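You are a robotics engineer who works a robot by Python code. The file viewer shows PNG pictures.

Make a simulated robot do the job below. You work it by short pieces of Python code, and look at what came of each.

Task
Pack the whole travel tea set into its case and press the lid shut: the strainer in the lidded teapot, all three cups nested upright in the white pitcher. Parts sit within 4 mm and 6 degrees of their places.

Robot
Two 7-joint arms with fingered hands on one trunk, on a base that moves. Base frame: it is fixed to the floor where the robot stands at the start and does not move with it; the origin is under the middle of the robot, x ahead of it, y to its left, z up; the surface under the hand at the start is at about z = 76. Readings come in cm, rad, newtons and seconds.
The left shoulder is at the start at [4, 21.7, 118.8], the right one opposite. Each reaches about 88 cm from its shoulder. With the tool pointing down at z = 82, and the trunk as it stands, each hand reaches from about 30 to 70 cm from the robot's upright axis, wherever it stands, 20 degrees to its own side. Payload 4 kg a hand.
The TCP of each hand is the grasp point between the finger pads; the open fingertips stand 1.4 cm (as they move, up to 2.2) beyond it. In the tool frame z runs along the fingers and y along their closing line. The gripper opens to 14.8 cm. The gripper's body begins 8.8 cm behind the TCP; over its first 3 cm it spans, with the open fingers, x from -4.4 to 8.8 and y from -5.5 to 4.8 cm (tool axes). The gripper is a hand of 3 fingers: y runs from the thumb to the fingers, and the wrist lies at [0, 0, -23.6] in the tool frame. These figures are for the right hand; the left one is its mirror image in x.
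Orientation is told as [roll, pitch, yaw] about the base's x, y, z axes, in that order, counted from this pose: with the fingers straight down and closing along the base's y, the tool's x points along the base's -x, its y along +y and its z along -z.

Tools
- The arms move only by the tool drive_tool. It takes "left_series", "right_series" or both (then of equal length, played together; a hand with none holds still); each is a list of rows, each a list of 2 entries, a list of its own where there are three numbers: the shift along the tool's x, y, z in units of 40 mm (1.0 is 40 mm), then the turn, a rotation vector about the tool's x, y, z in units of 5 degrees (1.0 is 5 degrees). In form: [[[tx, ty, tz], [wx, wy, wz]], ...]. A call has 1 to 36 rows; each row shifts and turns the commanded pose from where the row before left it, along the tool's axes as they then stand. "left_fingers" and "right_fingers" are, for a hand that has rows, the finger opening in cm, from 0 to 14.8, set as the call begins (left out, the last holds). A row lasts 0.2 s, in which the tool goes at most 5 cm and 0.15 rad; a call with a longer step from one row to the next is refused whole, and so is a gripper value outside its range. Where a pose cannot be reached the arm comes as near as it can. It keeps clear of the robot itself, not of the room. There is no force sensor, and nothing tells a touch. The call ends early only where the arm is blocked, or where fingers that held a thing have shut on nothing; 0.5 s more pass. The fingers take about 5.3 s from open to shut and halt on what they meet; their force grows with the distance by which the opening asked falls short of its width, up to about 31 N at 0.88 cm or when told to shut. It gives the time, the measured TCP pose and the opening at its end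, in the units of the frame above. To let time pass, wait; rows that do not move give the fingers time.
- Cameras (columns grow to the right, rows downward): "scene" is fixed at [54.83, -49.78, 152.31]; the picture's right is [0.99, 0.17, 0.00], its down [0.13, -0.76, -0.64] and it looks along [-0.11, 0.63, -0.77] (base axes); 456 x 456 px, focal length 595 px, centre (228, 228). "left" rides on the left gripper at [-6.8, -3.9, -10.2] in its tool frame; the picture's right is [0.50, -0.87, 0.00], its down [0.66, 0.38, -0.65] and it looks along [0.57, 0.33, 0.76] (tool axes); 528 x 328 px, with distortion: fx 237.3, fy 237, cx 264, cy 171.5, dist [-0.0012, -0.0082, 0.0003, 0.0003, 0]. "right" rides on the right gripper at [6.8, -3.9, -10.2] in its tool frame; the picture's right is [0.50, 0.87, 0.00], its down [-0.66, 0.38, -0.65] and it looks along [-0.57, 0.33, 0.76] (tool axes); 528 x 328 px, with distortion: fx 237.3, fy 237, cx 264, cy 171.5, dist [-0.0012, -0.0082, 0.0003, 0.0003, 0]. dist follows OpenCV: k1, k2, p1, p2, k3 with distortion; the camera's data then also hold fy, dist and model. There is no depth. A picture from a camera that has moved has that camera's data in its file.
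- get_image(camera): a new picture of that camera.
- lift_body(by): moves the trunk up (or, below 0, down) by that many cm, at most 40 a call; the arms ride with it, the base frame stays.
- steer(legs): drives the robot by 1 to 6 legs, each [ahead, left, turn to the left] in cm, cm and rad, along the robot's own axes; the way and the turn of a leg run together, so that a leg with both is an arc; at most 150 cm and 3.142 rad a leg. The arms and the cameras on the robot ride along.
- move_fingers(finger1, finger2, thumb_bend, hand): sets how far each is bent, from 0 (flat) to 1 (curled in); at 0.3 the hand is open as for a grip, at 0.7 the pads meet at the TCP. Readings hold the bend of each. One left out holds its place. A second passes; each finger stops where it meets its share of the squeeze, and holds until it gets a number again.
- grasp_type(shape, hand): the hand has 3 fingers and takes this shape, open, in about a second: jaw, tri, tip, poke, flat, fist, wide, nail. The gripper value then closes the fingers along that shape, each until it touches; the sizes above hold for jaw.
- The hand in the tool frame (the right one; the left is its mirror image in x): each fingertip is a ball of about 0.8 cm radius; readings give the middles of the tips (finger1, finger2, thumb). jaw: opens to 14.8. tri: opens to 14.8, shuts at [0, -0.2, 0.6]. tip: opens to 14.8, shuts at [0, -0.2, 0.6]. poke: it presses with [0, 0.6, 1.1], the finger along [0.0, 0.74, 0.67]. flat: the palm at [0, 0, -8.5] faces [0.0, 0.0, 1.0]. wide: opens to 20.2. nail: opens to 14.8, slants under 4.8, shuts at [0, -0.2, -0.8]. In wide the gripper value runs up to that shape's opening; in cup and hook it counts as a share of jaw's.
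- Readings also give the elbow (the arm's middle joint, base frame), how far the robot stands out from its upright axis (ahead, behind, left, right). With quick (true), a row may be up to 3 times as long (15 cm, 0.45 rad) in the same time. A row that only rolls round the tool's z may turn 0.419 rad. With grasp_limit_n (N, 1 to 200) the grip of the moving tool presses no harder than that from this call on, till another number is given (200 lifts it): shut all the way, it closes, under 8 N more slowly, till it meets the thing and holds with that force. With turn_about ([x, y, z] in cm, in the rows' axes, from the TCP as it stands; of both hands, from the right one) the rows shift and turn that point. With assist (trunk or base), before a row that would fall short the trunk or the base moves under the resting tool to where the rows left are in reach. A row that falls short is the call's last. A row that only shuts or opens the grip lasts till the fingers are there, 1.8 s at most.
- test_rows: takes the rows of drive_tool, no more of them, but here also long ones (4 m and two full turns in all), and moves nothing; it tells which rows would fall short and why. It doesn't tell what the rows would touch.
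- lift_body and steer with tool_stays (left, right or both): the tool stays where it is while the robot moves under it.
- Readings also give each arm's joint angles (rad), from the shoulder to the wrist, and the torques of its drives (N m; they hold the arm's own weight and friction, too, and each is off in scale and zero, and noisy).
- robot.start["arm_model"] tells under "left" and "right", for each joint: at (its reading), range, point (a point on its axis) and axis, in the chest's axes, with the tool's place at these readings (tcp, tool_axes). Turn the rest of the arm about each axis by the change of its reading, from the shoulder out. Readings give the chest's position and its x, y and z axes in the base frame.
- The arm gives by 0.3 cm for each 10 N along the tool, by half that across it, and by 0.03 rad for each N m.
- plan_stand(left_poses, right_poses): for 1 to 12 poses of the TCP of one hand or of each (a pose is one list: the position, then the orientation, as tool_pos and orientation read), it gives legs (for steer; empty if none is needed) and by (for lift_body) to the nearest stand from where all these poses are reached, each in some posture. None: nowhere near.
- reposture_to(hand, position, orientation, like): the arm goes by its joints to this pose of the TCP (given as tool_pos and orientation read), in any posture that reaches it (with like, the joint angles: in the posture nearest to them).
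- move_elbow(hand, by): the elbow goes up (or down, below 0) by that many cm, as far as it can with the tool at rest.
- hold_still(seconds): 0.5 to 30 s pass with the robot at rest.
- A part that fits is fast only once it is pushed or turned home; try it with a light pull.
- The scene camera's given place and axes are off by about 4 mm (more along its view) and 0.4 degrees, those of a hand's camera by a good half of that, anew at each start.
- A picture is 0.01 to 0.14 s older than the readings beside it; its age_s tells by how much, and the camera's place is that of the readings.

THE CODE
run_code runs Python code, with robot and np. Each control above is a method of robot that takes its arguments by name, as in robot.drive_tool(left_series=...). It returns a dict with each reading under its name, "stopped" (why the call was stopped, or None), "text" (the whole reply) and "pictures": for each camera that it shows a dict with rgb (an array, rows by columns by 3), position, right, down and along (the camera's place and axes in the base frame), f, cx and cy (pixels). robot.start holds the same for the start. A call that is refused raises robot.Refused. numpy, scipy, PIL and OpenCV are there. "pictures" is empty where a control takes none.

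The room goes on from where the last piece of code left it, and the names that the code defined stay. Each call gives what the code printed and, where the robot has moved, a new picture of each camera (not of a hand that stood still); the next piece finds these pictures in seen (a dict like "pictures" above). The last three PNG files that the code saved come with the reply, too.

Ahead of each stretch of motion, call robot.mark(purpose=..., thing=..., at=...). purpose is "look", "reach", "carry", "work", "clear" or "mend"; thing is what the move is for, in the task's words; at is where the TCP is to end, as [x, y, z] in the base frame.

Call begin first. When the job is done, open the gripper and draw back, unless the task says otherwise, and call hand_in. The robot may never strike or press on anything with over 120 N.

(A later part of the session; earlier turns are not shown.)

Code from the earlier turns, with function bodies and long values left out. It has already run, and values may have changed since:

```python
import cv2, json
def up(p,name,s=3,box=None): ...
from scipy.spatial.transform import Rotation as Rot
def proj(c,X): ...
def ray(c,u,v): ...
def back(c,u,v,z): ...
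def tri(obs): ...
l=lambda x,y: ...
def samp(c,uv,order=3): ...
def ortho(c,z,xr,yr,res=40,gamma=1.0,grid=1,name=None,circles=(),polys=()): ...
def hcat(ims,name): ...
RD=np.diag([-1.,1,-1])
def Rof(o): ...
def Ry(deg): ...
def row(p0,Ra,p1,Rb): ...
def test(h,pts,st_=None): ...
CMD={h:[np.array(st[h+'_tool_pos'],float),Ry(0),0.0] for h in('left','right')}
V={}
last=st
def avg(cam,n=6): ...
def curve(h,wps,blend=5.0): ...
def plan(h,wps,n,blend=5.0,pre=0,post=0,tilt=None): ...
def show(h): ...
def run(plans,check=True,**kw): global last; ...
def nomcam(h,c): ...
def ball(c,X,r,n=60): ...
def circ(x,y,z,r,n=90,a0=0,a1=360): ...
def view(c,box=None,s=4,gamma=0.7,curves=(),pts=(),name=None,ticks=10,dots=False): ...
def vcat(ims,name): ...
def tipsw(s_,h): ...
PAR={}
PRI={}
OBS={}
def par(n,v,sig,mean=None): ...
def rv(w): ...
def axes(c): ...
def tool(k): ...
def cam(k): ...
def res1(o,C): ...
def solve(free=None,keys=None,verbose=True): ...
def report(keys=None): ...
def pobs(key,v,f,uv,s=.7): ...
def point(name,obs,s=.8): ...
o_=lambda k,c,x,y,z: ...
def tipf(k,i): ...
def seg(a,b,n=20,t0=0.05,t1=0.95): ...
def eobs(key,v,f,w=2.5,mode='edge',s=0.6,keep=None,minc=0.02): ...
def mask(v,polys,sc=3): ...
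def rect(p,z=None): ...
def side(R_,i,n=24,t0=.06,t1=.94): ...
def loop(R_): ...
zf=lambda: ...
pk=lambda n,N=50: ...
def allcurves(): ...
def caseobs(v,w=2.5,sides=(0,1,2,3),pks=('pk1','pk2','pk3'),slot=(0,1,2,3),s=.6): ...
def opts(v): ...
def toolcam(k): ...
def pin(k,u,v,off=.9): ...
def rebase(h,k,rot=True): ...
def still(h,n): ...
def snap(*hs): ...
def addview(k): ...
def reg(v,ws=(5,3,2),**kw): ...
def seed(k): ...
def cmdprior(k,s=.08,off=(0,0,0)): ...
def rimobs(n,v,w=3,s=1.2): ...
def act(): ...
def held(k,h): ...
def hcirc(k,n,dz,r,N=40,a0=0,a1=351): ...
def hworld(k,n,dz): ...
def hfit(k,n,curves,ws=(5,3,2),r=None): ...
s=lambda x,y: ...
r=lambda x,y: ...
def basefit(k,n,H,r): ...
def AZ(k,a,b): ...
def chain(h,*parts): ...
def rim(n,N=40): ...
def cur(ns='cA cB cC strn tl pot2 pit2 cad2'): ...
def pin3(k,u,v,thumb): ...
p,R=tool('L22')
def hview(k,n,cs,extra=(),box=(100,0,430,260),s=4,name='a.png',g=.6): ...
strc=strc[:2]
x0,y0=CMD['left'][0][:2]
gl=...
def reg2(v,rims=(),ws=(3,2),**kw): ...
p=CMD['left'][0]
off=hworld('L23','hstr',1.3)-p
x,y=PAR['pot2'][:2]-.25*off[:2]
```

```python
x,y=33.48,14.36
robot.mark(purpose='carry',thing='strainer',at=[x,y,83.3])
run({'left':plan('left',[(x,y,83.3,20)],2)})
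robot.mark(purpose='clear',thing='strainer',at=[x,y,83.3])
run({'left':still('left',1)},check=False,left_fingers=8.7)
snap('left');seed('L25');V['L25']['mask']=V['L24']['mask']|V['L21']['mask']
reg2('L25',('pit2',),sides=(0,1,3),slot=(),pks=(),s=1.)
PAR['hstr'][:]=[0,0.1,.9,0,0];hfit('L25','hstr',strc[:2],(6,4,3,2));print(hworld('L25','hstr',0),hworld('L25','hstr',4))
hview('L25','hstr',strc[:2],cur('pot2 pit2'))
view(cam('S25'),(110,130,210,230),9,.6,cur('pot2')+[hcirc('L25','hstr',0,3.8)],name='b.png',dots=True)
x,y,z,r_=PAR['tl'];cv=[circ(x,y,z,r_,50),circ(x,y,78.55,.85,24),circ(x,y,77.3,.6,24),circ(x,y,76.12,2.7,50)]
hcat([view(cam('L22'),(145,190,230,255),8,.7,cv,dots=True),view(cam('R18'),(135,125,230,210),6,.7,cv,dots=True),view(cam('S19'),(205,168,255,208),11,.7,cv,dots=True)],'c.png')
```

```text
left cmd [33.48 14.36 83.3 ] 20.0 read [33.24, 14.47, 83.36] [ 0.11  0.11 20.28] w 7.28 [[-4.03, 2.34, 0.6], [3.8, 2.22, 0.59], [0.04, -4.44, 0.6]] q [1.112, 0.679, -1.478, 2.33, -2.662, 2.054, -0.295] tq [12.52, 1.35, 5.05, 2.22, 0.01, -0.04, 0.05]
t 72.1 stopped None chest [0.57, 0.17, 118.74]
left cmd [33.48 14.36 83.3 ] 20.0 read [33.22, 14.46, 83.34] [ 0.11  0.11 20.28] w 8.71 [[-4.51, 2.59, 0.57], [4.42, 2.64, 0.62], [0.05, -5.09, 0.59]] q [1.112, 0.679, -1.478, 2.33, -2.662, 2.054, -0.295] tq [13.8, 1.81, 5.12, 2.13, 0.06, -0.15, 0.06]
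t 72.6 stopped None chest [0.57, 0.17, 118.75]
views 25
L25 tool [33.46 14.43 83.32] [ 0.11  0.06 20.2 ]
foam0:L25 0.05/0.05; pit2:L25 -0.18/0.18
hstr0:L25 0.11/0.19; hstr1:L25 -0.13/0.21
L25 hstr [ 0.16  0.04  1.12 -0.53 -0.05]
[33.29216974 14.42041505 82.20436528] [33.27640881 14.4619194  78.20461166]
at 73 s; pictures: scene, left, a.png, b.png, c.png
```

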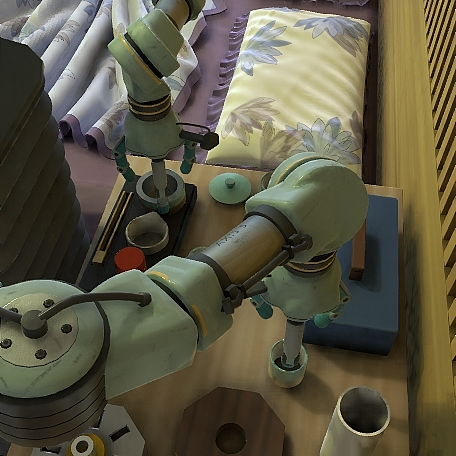

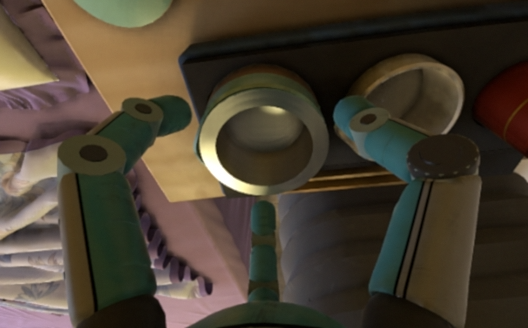

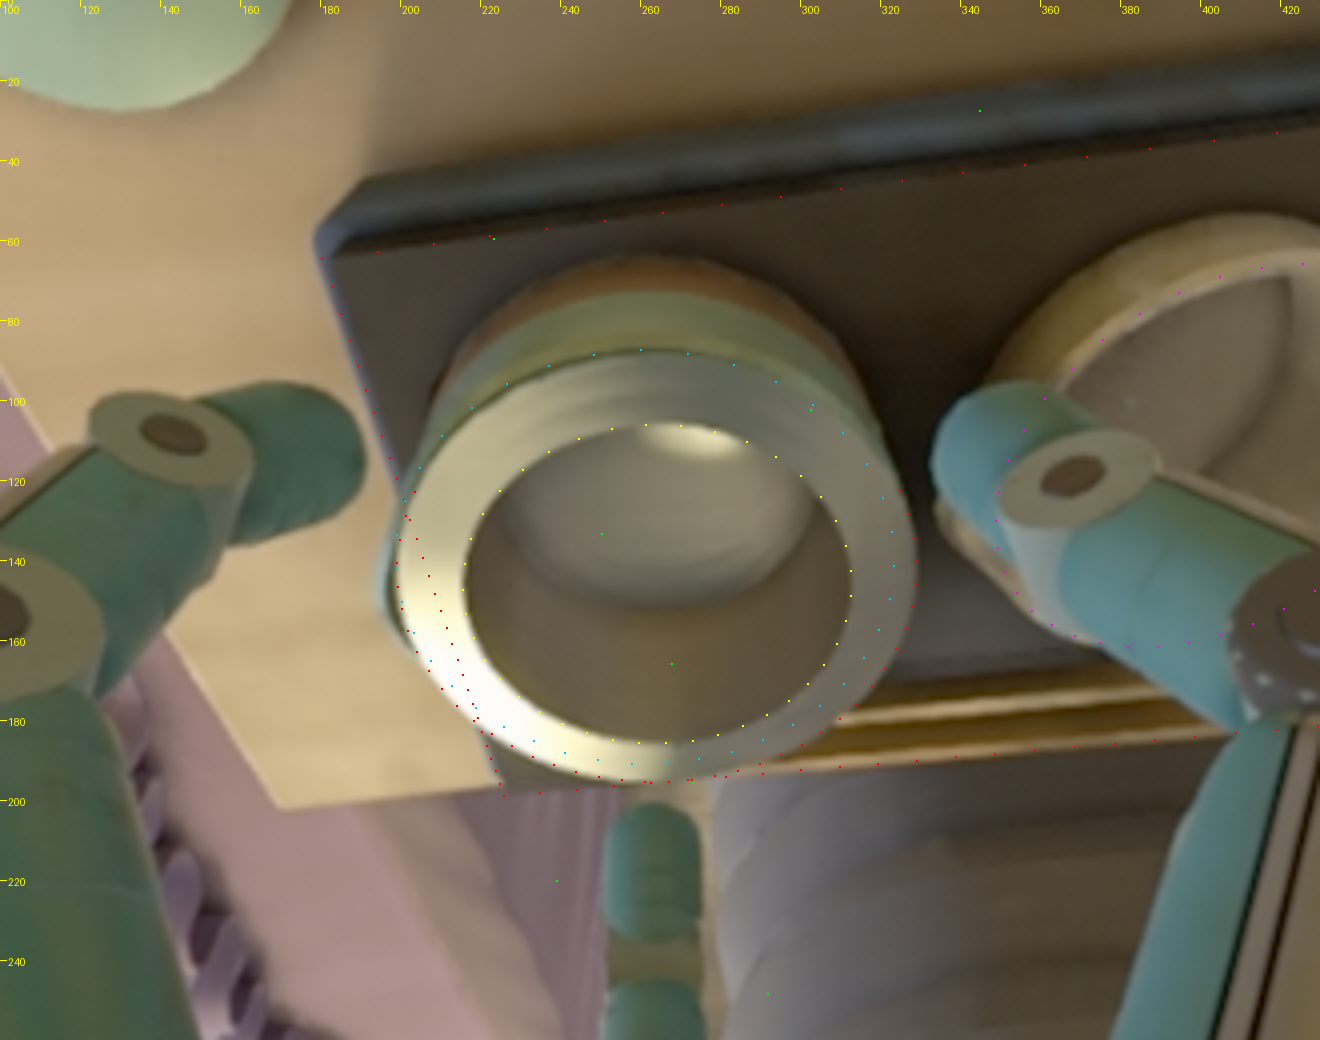

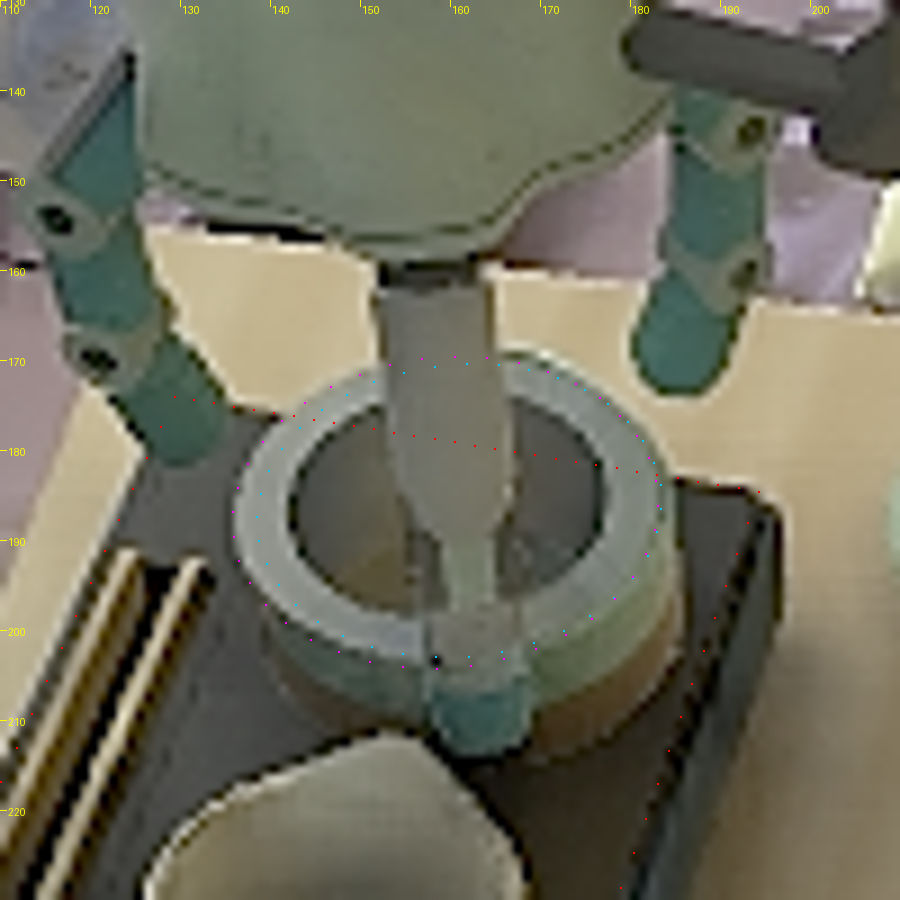

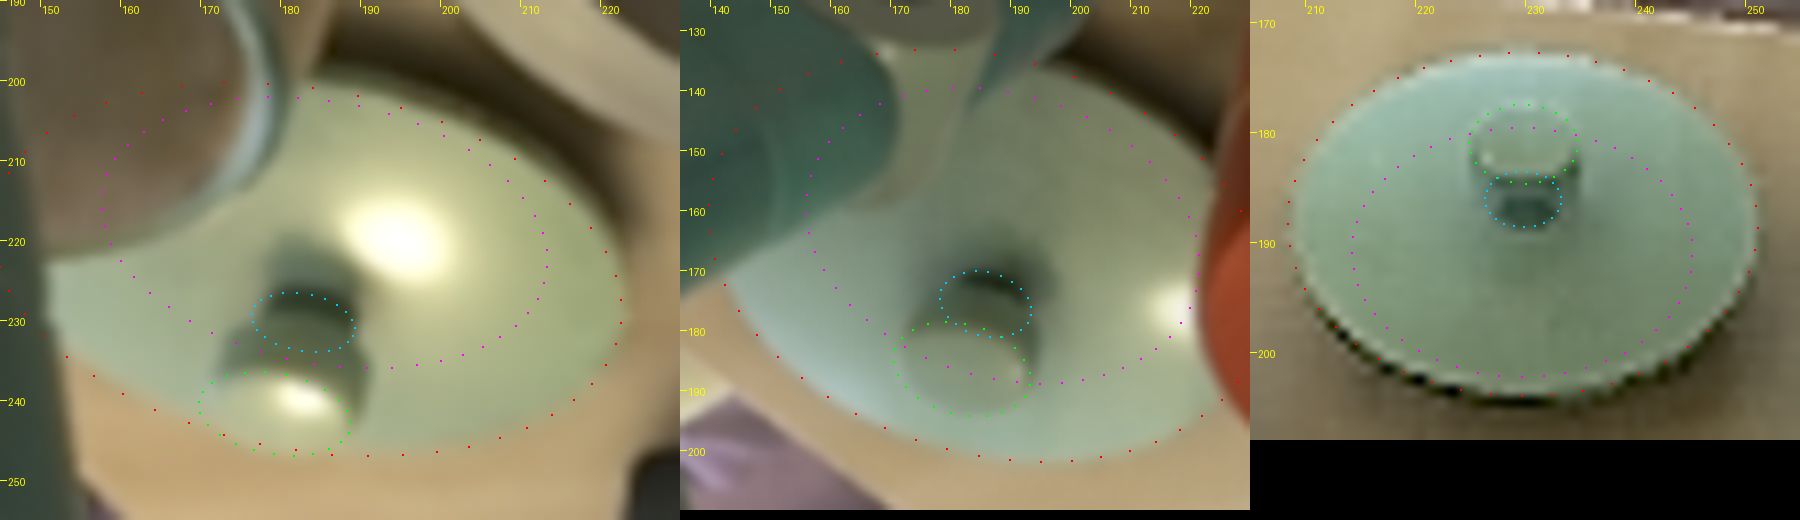

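```python
par('str2',[33.29,14.42,82.25,PAR['stri'][0]],[.3,.3,.3,.02])
p=CMD['left'][0].copy();x,y=PAR['tl'][:2]+[0,-.05]
robot.mark(purpose='reach',thing='teapot lid',at=[x,y,78.82])
run({'left':plan('left',[(p[0],p[1],86.6,20),(x-1,y-.6,86.2,20),(x,y,84.5,20)],10,[2,2])})
snap('left');seed('L26')
run({'left':plan('left',[(x,y,78.82,20)],8)},left_fingers=3.4)
snap('left');seed('L27')
def tlcur(): x,y,z,r_=PAR['tl'];return [circ(x,y,z,r_,50),circ(x,y,78.6,.8,24)]
view(cam('L27'),None,3,.7,tlcur()+cur('cC cA str2'),name='a.png',ticks=20,dots=True)
view(cam('L26'),None,3,.7,tlcur()+cur('cC cA str2 pit2'),name='b.png',ticks=20,dots=True);
```

```text
left cmd [43.73 21.   84.5 ] 20.0 read [43.56, 21.12, 84.53] [ 0.11  0.23 20.28] w 8.7 [[-4.44, 2.61, 0.6], [4.42, 2.64, 0.62], [-0.01, -5.18, 0.56]] q [1.204, 0.799, -1.426, 2.004, -2.468, 1.908, -0.646] tq [13.61, 2.24, 6.27, 1.29, -0.07, -0.17, 0.06]
t 75.0 stopped None chest [0.59, 0.21, 118.74]
views 26
left cmd [43.73 21.   78.82] 20.0 read [43.41, 21.05, 78.73] [ 0.11  0.11 20.28] w 3.31 [[-2.22, 1.2, 0.56], [2.08, 1.34, 0.59], [-0.01, -2.5, 0.6]] q [1.075, 0.771, -1.426, 1.925, -2.545, 1.813, -0.646] tq [13.84, 2.8, 5.7, 2.51, 0.1, -0.08, 0.06]
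t 77.2 stopped None chest [0.59, 0.2, 118.77]
views 27
at 77 s; pictures: scene, left, a.png, b.png
```

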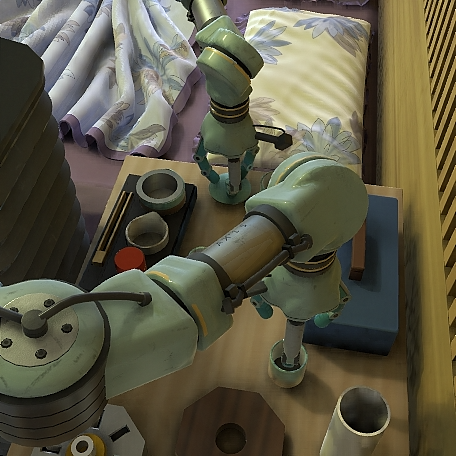

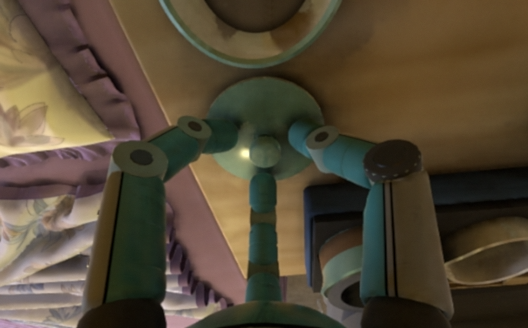

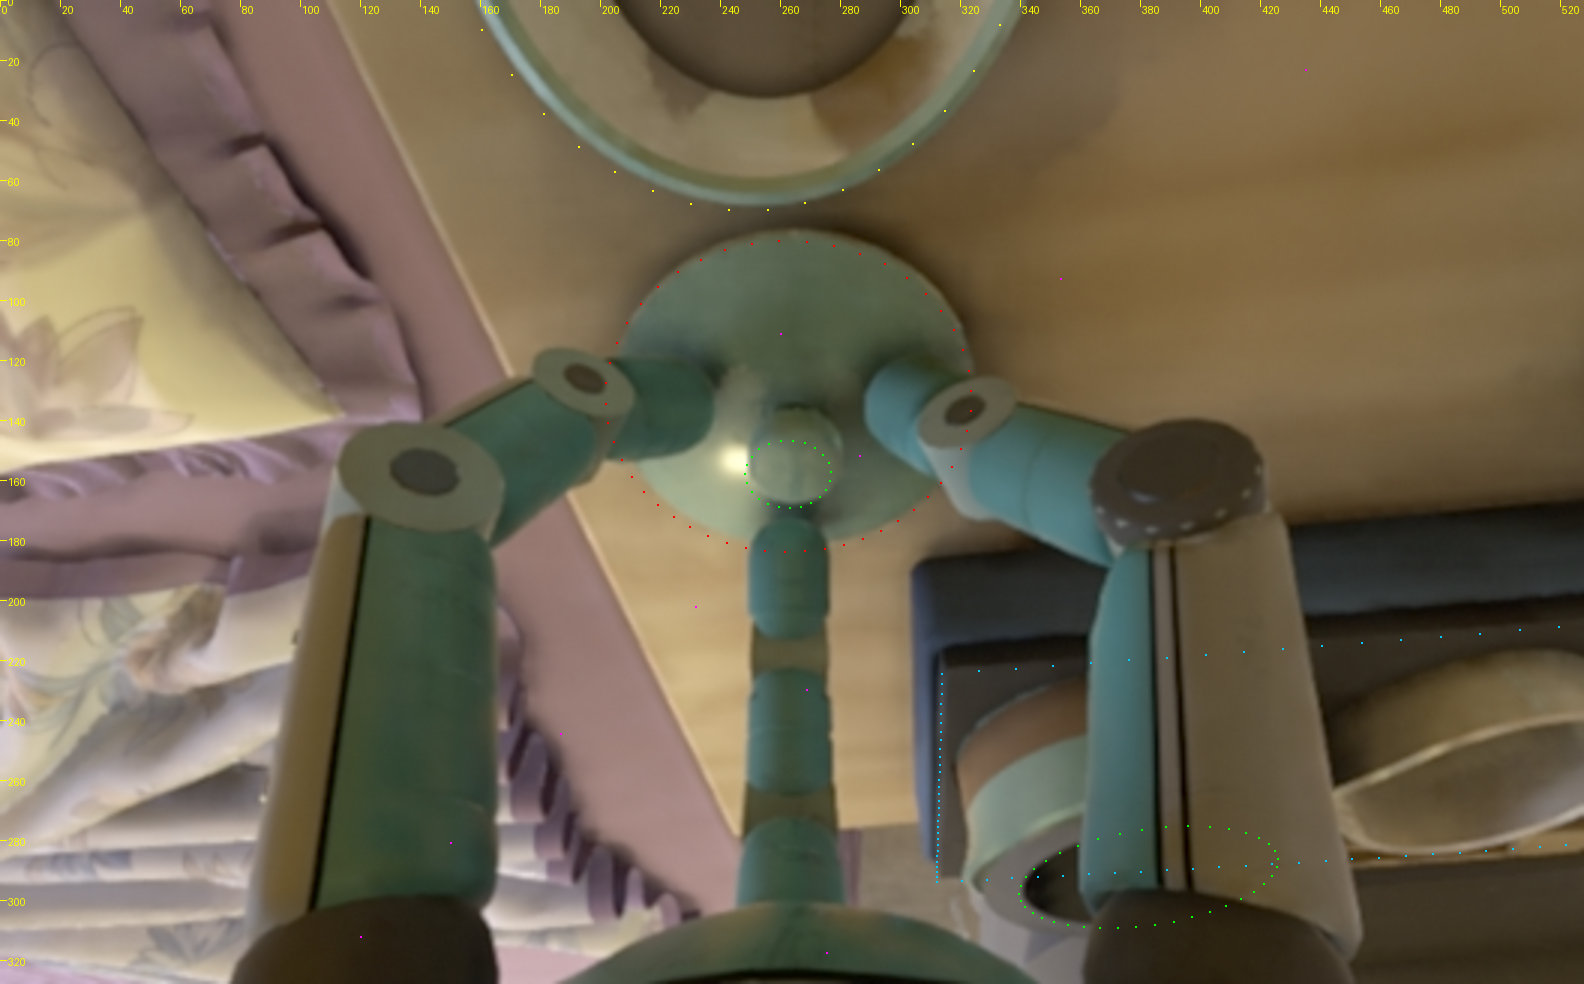

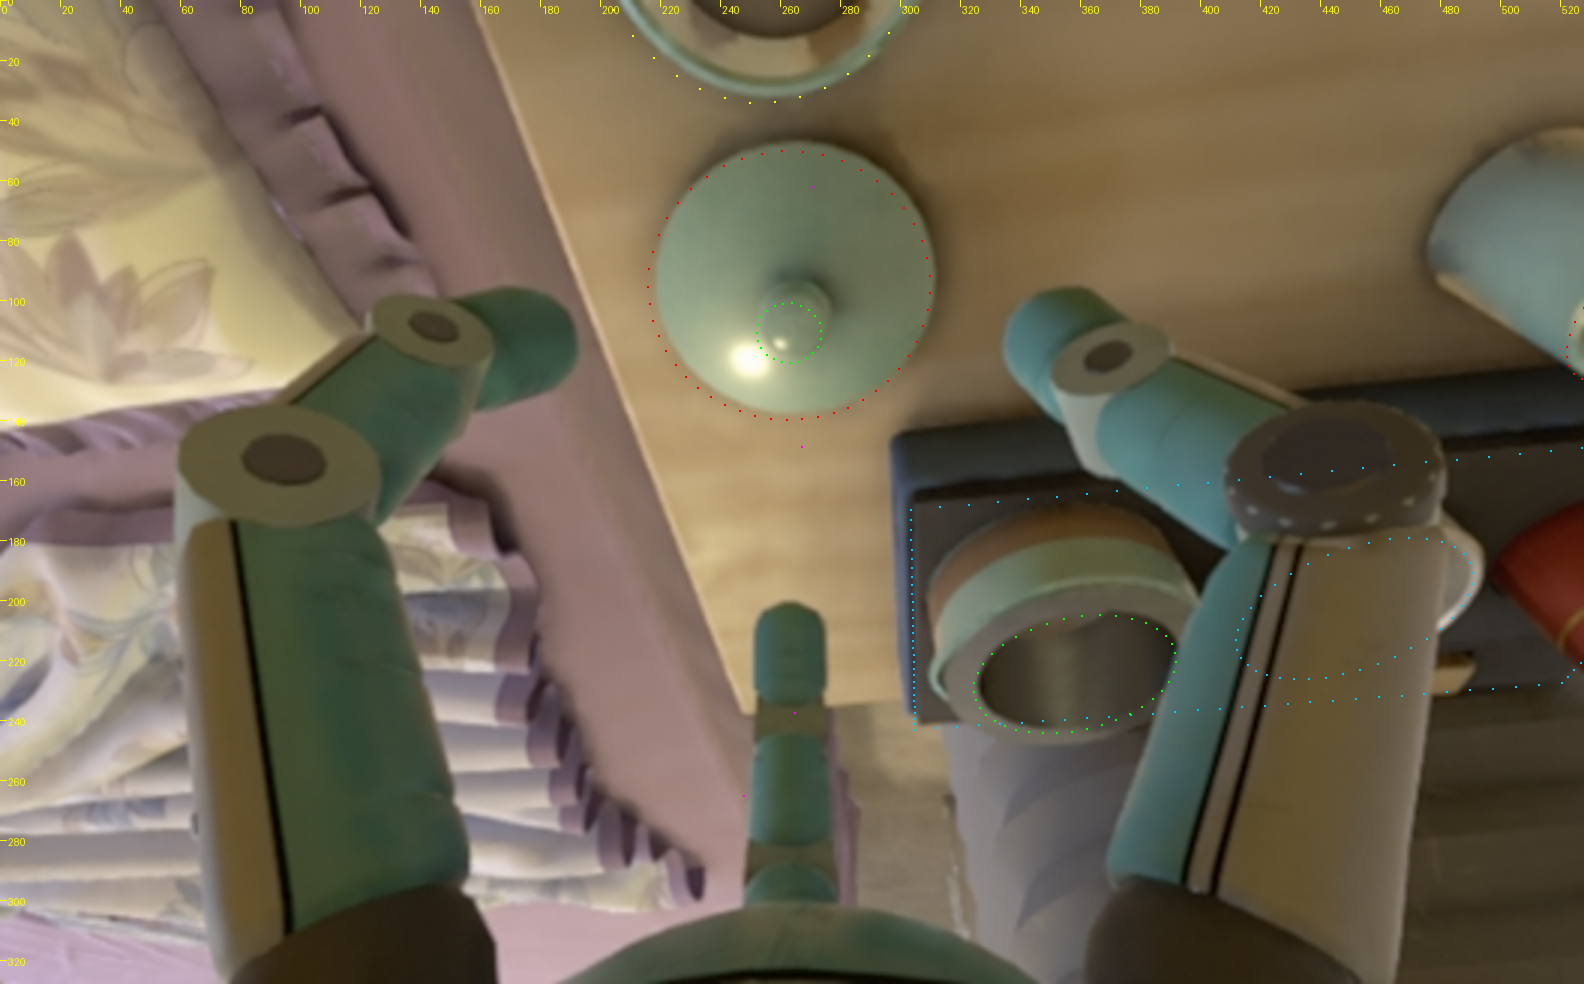

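```python
V['L26']['mask']=cv2.dilate(V['L21']['mask'].astype(np.uint8),np.ones((9,9),np.uint8))>0
mask('L27',[[(235,984),(310,520),(350,425),(450,420),(540,350),(715,360),(715,450),(600,470),(500,545),(510,984)],[(1080,984),(1095,570),(950,510),(865,420),(900,355),(1010,385),(1260,430),(1365,984)],[(730,984),(750,515),(830,515),(850,984)]])
for k in [k for k in OBS if k[-3:] in('L24','L25','R10','R11','R12','R16','R17','R20')]: del OBS[k]
for k in('L26','L27'): PAR['v_'+k][:3]+=[-.2,.03,0]; cmdprior(k,.15)
cmdprior('L23',.15)
for it in range(2):
    for k in('L26','L27'):
        caseobs(k,2.5,sides=(0,),slot=(),pks=(),s=.9);rimobs('cC',k);eobs('tl:'+k,k,lambda c:rim('tl'),3,s=1.);eobs('str2:'+k,k,lambda c:rim('str2'),3,s=1.)
    eobs('str2:S27','S27',lambda c:rim('str2'),2,s=.8);rimobs('pit2','L27');rimobs('pit2','L23');rimobs('pot2','L23')
    solve([n for n in act() if n not in('lid','knob','tab')],verbose=False)
for n in 'cA cB cC tl pot2 str2 pit2 cad2 pk1 pk2 pk3 foam m_left m_right m_scene'.split(): print(n,PAR[n].round(3))
for k in('L21','L23','L26','L27'): print(k,tool(k)[0].round(2),V[k]['cp'].round(2),np.degrees(Rot.from_matrix(tool(k)[1]@RD).as_euler('xyz')).round(2))
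rebase('left','L27',False)
x,y=PAR['tl'][:2];z=CMD['left'][0][2]
assert np.hypot(*(CMD['left'][0][:2]-[x,y]))<.45
run({'left':plan('left',[(x,y,z,20)],1,post=4)},left_fingers=0,grasp_limit_n=16)
assert 1.0<last['left_grip_width']<2.1
snap('left');seed('L28')
p,R=tool('L28');par('htl',[*(R.T@(PAR['tl'][:3]-p)),0,0],[.5,.5,1,3,3]);print(PAR['htl'])
tlc=[(0,PAR['tl'][3],*AZ('L',-50,50),'edge'),(0,PAR['tl'][3],*AZ('L',125,158),'edge'),(0,PAR['tl'][3],*AZ('L',-158,-120),'edge')]
hfit('L28','htl',tlc,(5,3,2));hview('L28','htl',tlc);
```

```text
cA [42.523  2.488 80.954  1.929]
cB [ 56.93  -11.236  80.808   2.315]
cC [51.873 20.138 80.568  2.753]
tl [43.73  21.016 76.809  3.71 ]
pot2 [33.504 14.548 82.132  3.62 ]
str2 [33.316 14.441 82.336  2.844]
pit2 [33.239  6.006 80.979  3.131]
cad2 [32.826 -1.4   83.723  2.047]
pk1 [33.519 14.547  3.812]
pk2 [33.109  6.01   3.322]
pk3 [32.76  -1.438  2.243]
foam [31.809  6.828 -2.607  5.728 11.903 79.311]
m_left [-0.011 -0.189 -0.284 -0.002  0.002 -0.   ]
m_right [-0.062 -0.047 -0.078  0.001  0.003 -0.   ]
m_scene [ 0.102 -0.489  0.558 -0.004  0.005 -0.002]
L21 [53.38 11.5  85.09] [53.24 11.58 85.  ] [ 0.07  0.11 20.31]
L23 [33.72 14.4  86.3 ] [33.68 14.33 86.4 ] [ 0.1   0.17 20.27]
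L26 [43.59 21.14 84.62] [43.73 21.   84.5 ] [ 0.12  0.15 20.24]
L27 [43.61 21.08 78.9 ] [43.73 21.   78.82] [ 0.1   0.13 20.23]
rebase left [-0.11  0.08  0.08] [0.05 0.15 0.23]
left cmd [43.73 21.02 78.9 ] 20.0 read [43.76, 20.96, 78.82] [ 0.11  0.11 20.28] w 1.32 [[-1.3, 0.83, 0.59], [1.17, 0.73, 0.47], [-0.01, -1.25, 0.43]] q [1.077, 0.768, -1.426, 1.92, -2.543, 1.813, -0.648] tq [13.44, 3.75, 5.87, 2.21, -0.11, -0.1, 0.16]
t 78.6 stopped None chest [0.59, 0.18, 118.77]
views 28
[-0.0022881  -0.00420978  2.09277834  0.          0.        ]
htl0:L28 0.02/0.11; htl1:L28 0.00/0.10; htl2:L28 0.01/0.09
L28 htl [-0.01  0.15  2.16 -0.87  0.82]
at 79 s; pictures: scene, left, a.png
```

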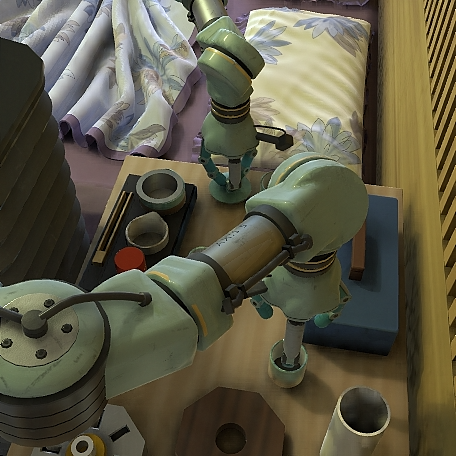

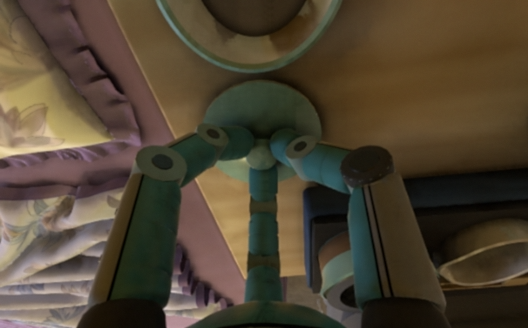

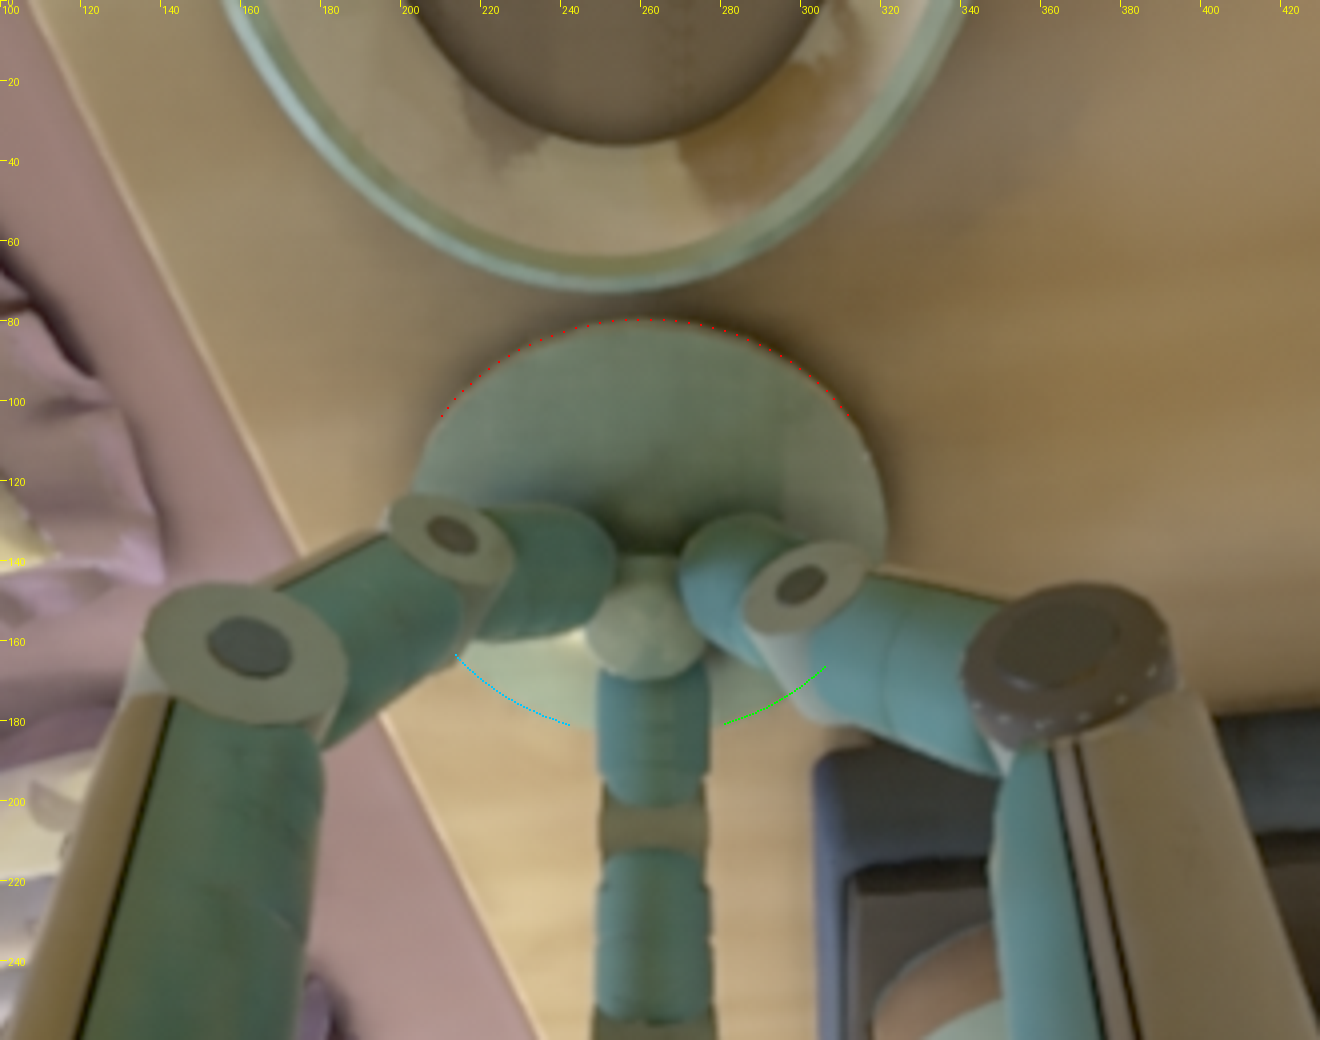

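```python
x0,y0=CMD['left'][0][:2]; off=Ry(20)@PAR['htl'][:3]; x,y=PAR['str2'][:2]-off[:2]+[-.1,.05]
robot.mark(purpose='carry',thing='teapot lid',at=[x,y,84.65])
run({'left':plan('left',[(x0,y0,87.6,20),(x,y,87.6,20),(x,y,85.85,20)],15,[3,1.5])})
snap('left');seed('L29');hfit('L29','htl',tlc,(5,3,2))
gk=[[(255,984),(325,520),(360,440),(500,400),(610,340),(680,260),(780,235),(890,265),(965,370),(970,420),(1180,450),(1340,984)]]
mask('L29',gk)
reg2('L29',('pit2',),sides=(0,1,3),slot=(),pks=(),s=1.)
print(hworld('L29','htl',0),hworld('L29','htl',.7))
fl=lambda:circ(*PAR['str2'][:3],3.79,60)
hview('L29','htl',tlc,cur('pit2')+[fl()])
view(cam('S29'),(110,130,210,230),9,.6,[fl(),hcirc('L29','htl',0,3.71,60)],name='b.png',dots=True);
```

```text
left cmd [33.26 14.35 85.85] 20.0 read [33.08, 14.26, 85.79] [ 0.11  0.11 20.28] w 1.36 [[-1.3, 0.83, 0.59], [1.17, 0.73, 0.47], [-0.02, -1.16, 0.58]] q [1.159, 0.67, -1.449, 2.363, -2.616, 2.103, -0.286] tq [12.91, 1.87, 5.42, 1.9, 0.03, -0.09, 0.06]
t 82.1 stopped None chest [0.57, 0.17, 118.71]
views 29
htl0:L29 0.01/0.09; htl1:L29 0.10/0.20; htl2:L29 0.01/0.11
L29 htl [ 0.03  0.23  2.27 -0.88  2.21]
L29 tool [33.19 14.19 85.64] [ 0.18  0.18 20.26]
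foam0:L29 0.23/0.24; foam3:L29 -0.29/0.41; pit2:L29 0.10/0.23
[33.06658637 14.40641708 83.37250261] [33.03472329 14.40844061 82.6732311 ]
at 82 s; pictures: scene, left, a.png, b.png
```

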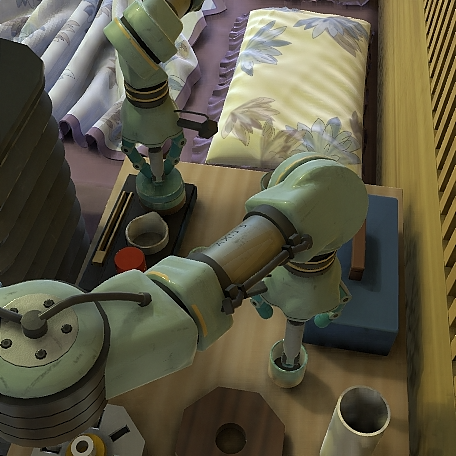

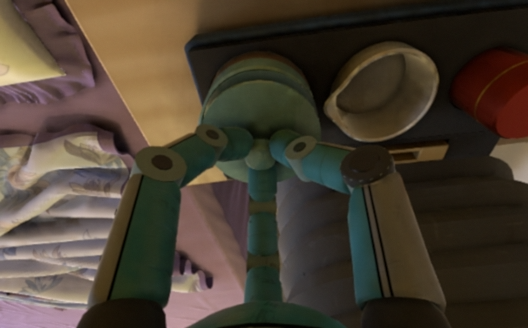

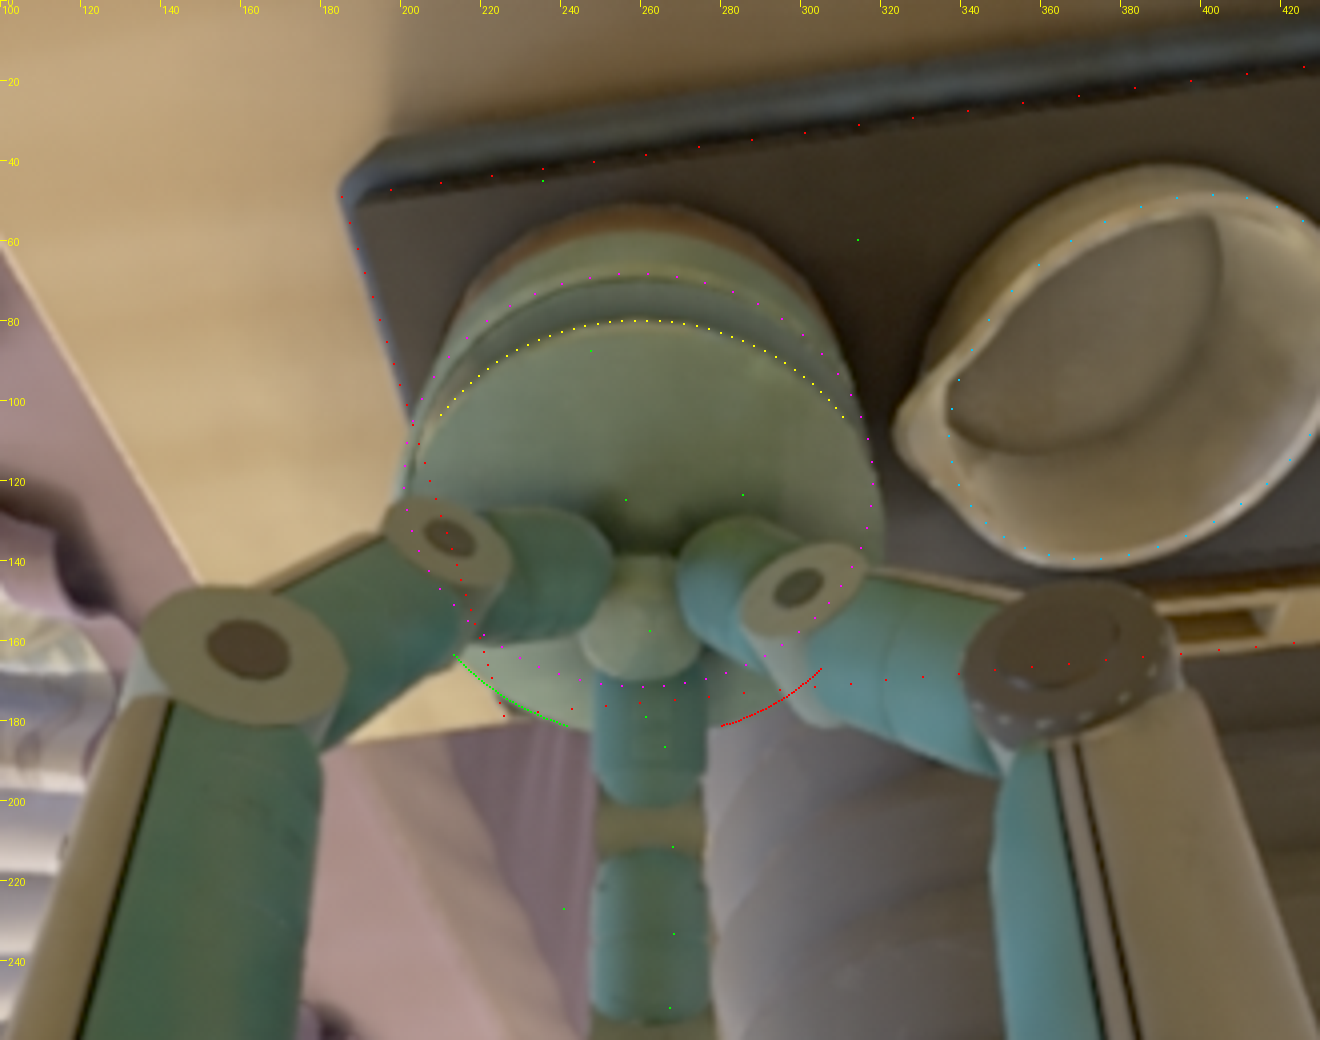

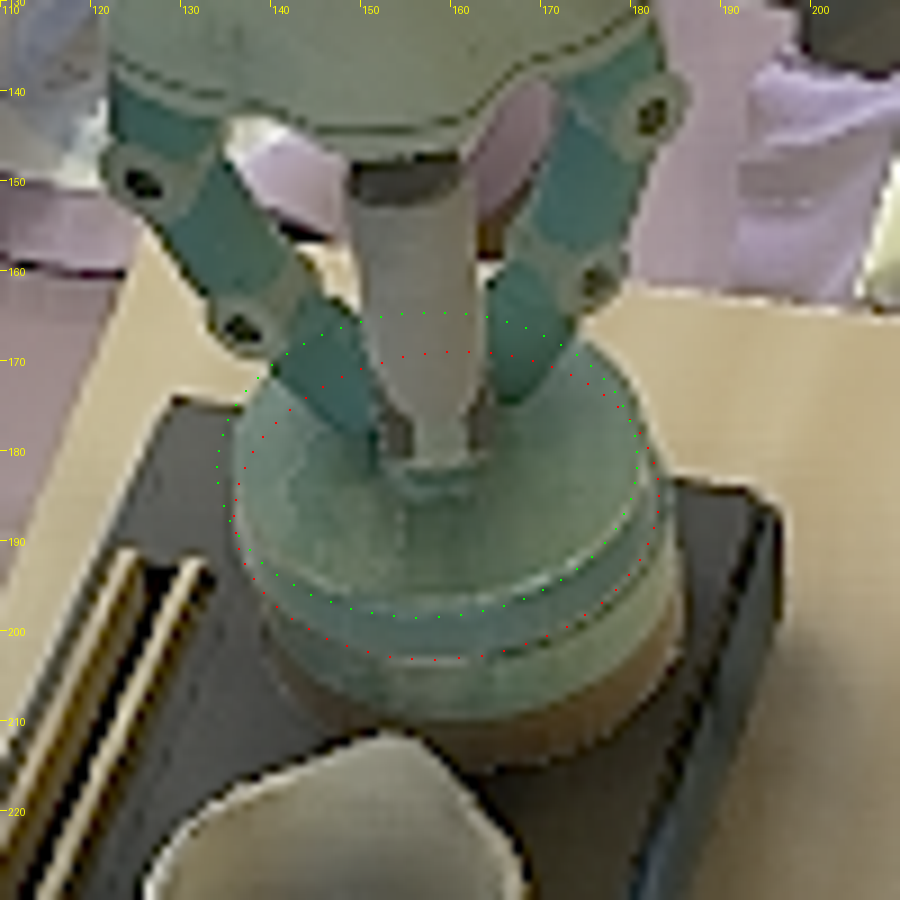

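```python
def jfit(k,n,curves,scurves,ws=(3,2),tilt=1.0):
    sk='S'+k[1:];m=V[k].pop('mask',None);old=PRI[n];PRI[n]=(np.r_[PAR[n][:3],0,0],np.array([1,1,1,tilt,tilt]))
    for w in ws:
        keys=[]
        for v,cs in((k,curves),(sk,scurves)):
            for j,(dz,rr,a0,a1,mode) in enumerate(cs):
                key='%s%d:%s'%(n,j,v); eobs(key,v,lambda c,a=(dz,rr,max(6,int(abs(a1-a0)/6)),a0,a1):hcirc(k,n,*a),w if v==k else w*.7,mode,s=.8 if v==k else .6)
                if key in OBS: keys.append(key)
        allk=list(set(keys+[q for q in OBS if q.endswith(':'+k)])); solve([n,'v_'+k],allk,False)
    report(sorted(allk))
    for key in keys: del OBS[key]
    if m is not None: V[k]['mask']=m
    PRI[n]=old; print(k,n,PAR[n].round(2),'tool',tool(k)[0].round(2))
def W2T(h,a,b): y=CMD[h][2]; return (180-(a-y),180-(b-y))
PAR['htl'][:]=[-.08,.17,2.05,0,0]
jfit('L29','htl',tlc,[(0,3.71,*W2T('left',150,410),'edge')])
print(hworld('L29','htl',0),hworld('L29','htl',.7),PAR['str2'])
view(cam('S29'),(125,150,195,220),12,.6,[fl(),hcirc('L29','htl',0,3.71,60)],name='b.png',dots=True);
```

```text
foam0:L29 0.78/0.78; foam3:L29 -0.29/0.39; htl0:L29 0.24/0.35; htl0:S29 0.22/0.29; htl1:L29 -0.12/0.18; htl2:L29 0.08/0.09; pit2:L29 0.24/0.30
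L29 htl [-0.1   0.18  2.01 -0.21  0.02] tool [33.23 14.19 85.63]
[33.25342401 14.40088935 83.6247043 ] [33.24875806 14.40412301 82.92472732] [33.31550145 14.44125427 82.33630762  2.84396745]
at 82 s; pictures: b.png
```

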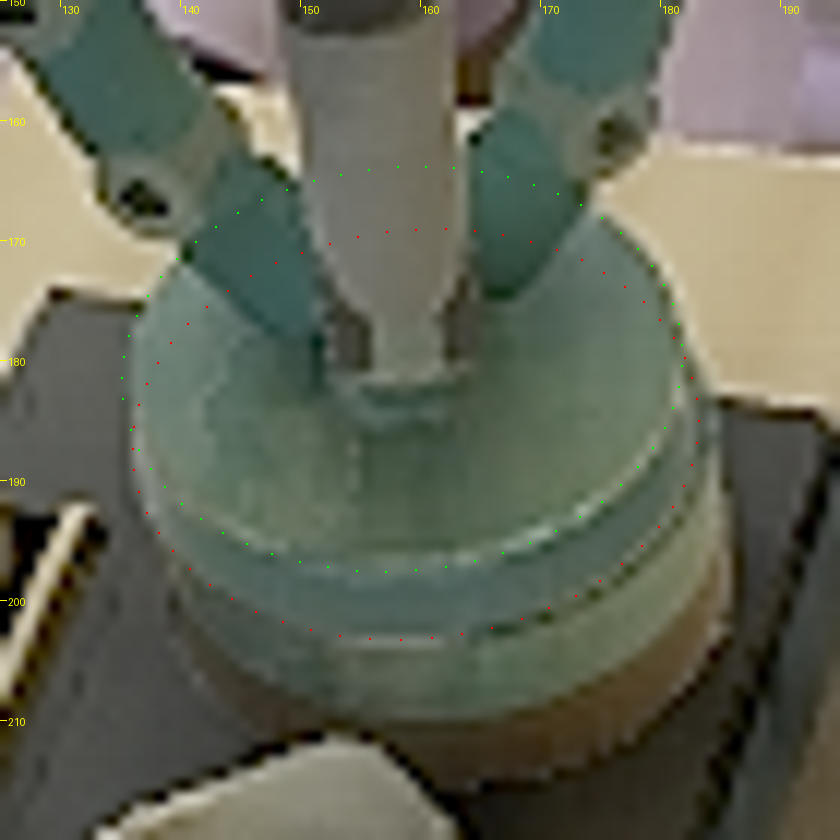

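```python
rebase('left','L29',False)
p=CMD['left'][0].copy(); c0=hworld('L29','htl',0)
a=p[:2]+PAR['str2'][:2]+[.01,.0]-c0[:2]; b=p[:2]+np.array([33.55,14.58])-c0[:2]
robot.mark(purpose='carry',thing='teapot lid',at=[*map(float,b),float(p[2]-1.17)])
run({'left':chain('left',([(*a,p[2]-.4,20),(*a,p[2]-.95,20)],3,dict(blend=.2)),([(*b,p[2]-1.05,20),(*b,p[2]-1.17,20)],3,dict(blend=.05)))})
snap('left');seed('L30');mask('L30',gk)
reg2('L30',('pit2',),sides=(0,1,3),slot=(),pks=(),s=1.)
jfit('L30','htl',tlc,[(0,3.71,*W2T('left',150,410),'edge')],ws=(2,1.5))
print(hworld('L30','htl',0))
hview('L30','htl',tlc,cur('pit2'),(160,30,360,200),6)
view(cam('S30'),(125,150,195,220),12,.6,[hcirc('L30','htl',0,3.71,60)],name='b.png',dots=True);
```

```text
rebase left [-0.02 -0.15 -0.22] [0.08 0.29 0.1 ]
left cmd [33.53 14.37 84.46] 20.0 read [33.34, 14.45, 84.57] [ 0.11  0.11 20.28] w 1.36 [[-1.3, 0.83, 0.59], [1.17, 0.73, 0.47], [-0.02, -1.16, 0.58]] q [1.14, 0.679, -1.463, 2.34, -2.632, 2.075, -0.297] tq [12.81, 1.62, 4.91, 1.68, 0.01, -0.09, 0.01]
t 83.6 stopped None chest [0.57, 0.17, 118.71]
views 30
L30 tool [33.52 14.45 84.55] [ 0.13  0.09 20.18]
foam1:L30 0.19/0.19; pit2:L30 0.10/0.15
foam1:L30 -0.16/0.16; htl0:L30 0.12/0.24; htl0:S30 0.23/0.25; htl1:L30 -0.42/0.42; htl2:L30 0.01/0.27; pit2:L30 0.13/0.21
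L30 htl [-0.    0.19  2.15 -0.89  0.33] tool [33.54 14.43 84.53]
[33.46797832 14.61712599 82.37744055]
at 84 s; pictures: scene, left, a.png, b.png
```

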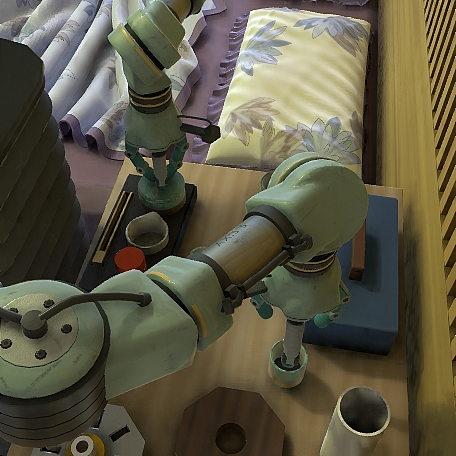

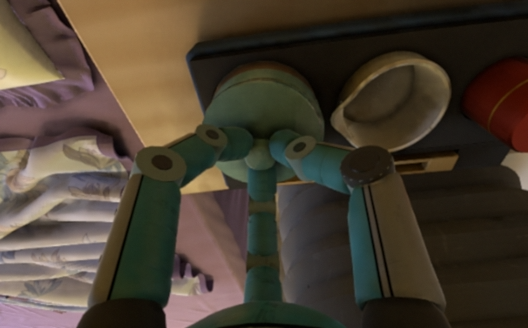

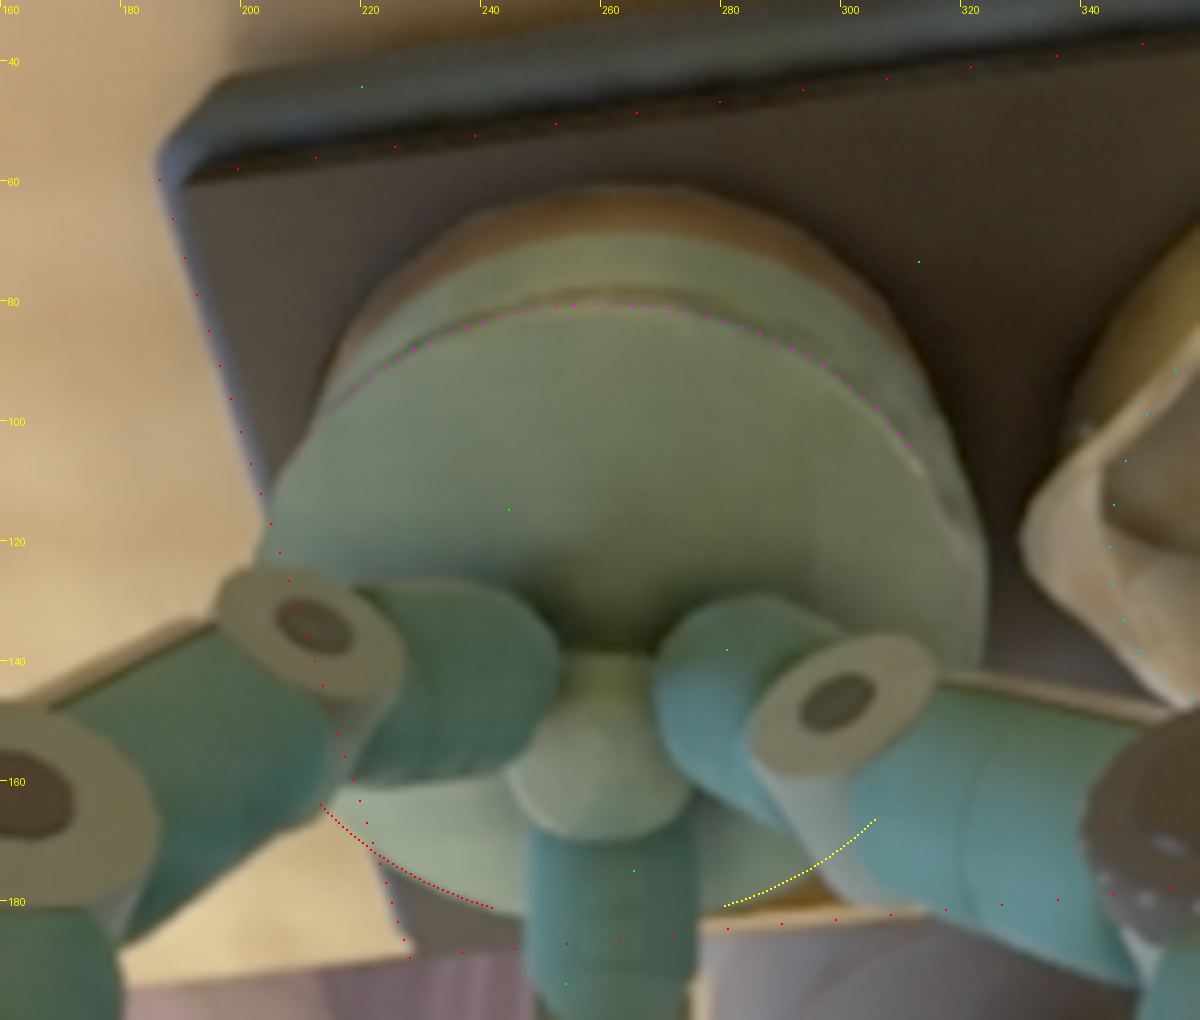

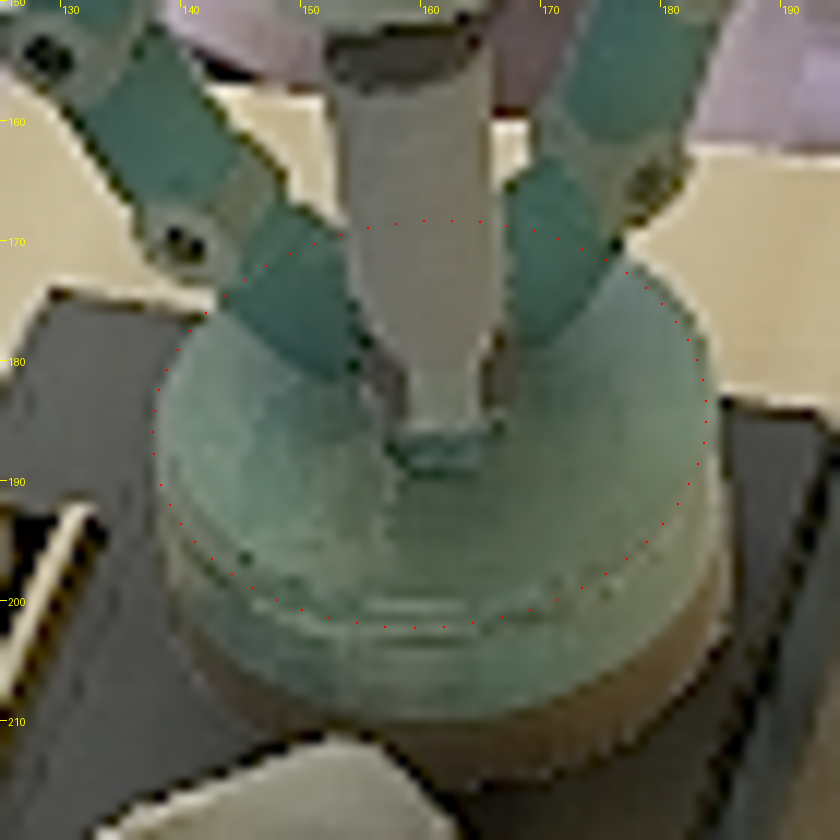

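```python
p=CMD['left'][0].copy();x,y=PAR['cC'][:2]+[.05,-.12]
robot.mark(purpose='reach',thing='largest cup',at=[x,y,80.65])
run({'left':plan('left',[(p[0],p[1],88,20),(x,y,87,26),(x,y,80.62,26)],15,[1.8,3],pre=2)},left_fingers=7.4)
snap('left');seed('L31')
par('tl2',[33.53,14.6,82.5,3.71],[.3,.3,.3,.01])
view(cam('L31'),None,3,.7,cur('cC cA tl2 pit2'),name='a.png',ticks=20,dots=True)
view(cam('S31'),(110,150,210,270),9,.6,cur('tl2 pit2'),name='b.png',dots=True);
```

```text
left cmd [51.92 20.02 80.62] 26.0 read [51.85, 20.36, 80.7] [ 0.06  0.06 25.9 ] w 7.36 [[-3.95, 2.25, 0.6], [3.93, 2.13, 0.63], [-0.07, -4.54, 0.6]] q [1.178, 0.639, -1.407, 1.606, -2.461, 1.82, -0.74] tq [16.79, 1.73, 6.43, 1.42, 0.02, -0.18, 0.11]
t 88.8 stopped None chest [0.54, 0.16, 118.73]
views 31
at 89 s; pictures: scene, left, a.png, b.png
```

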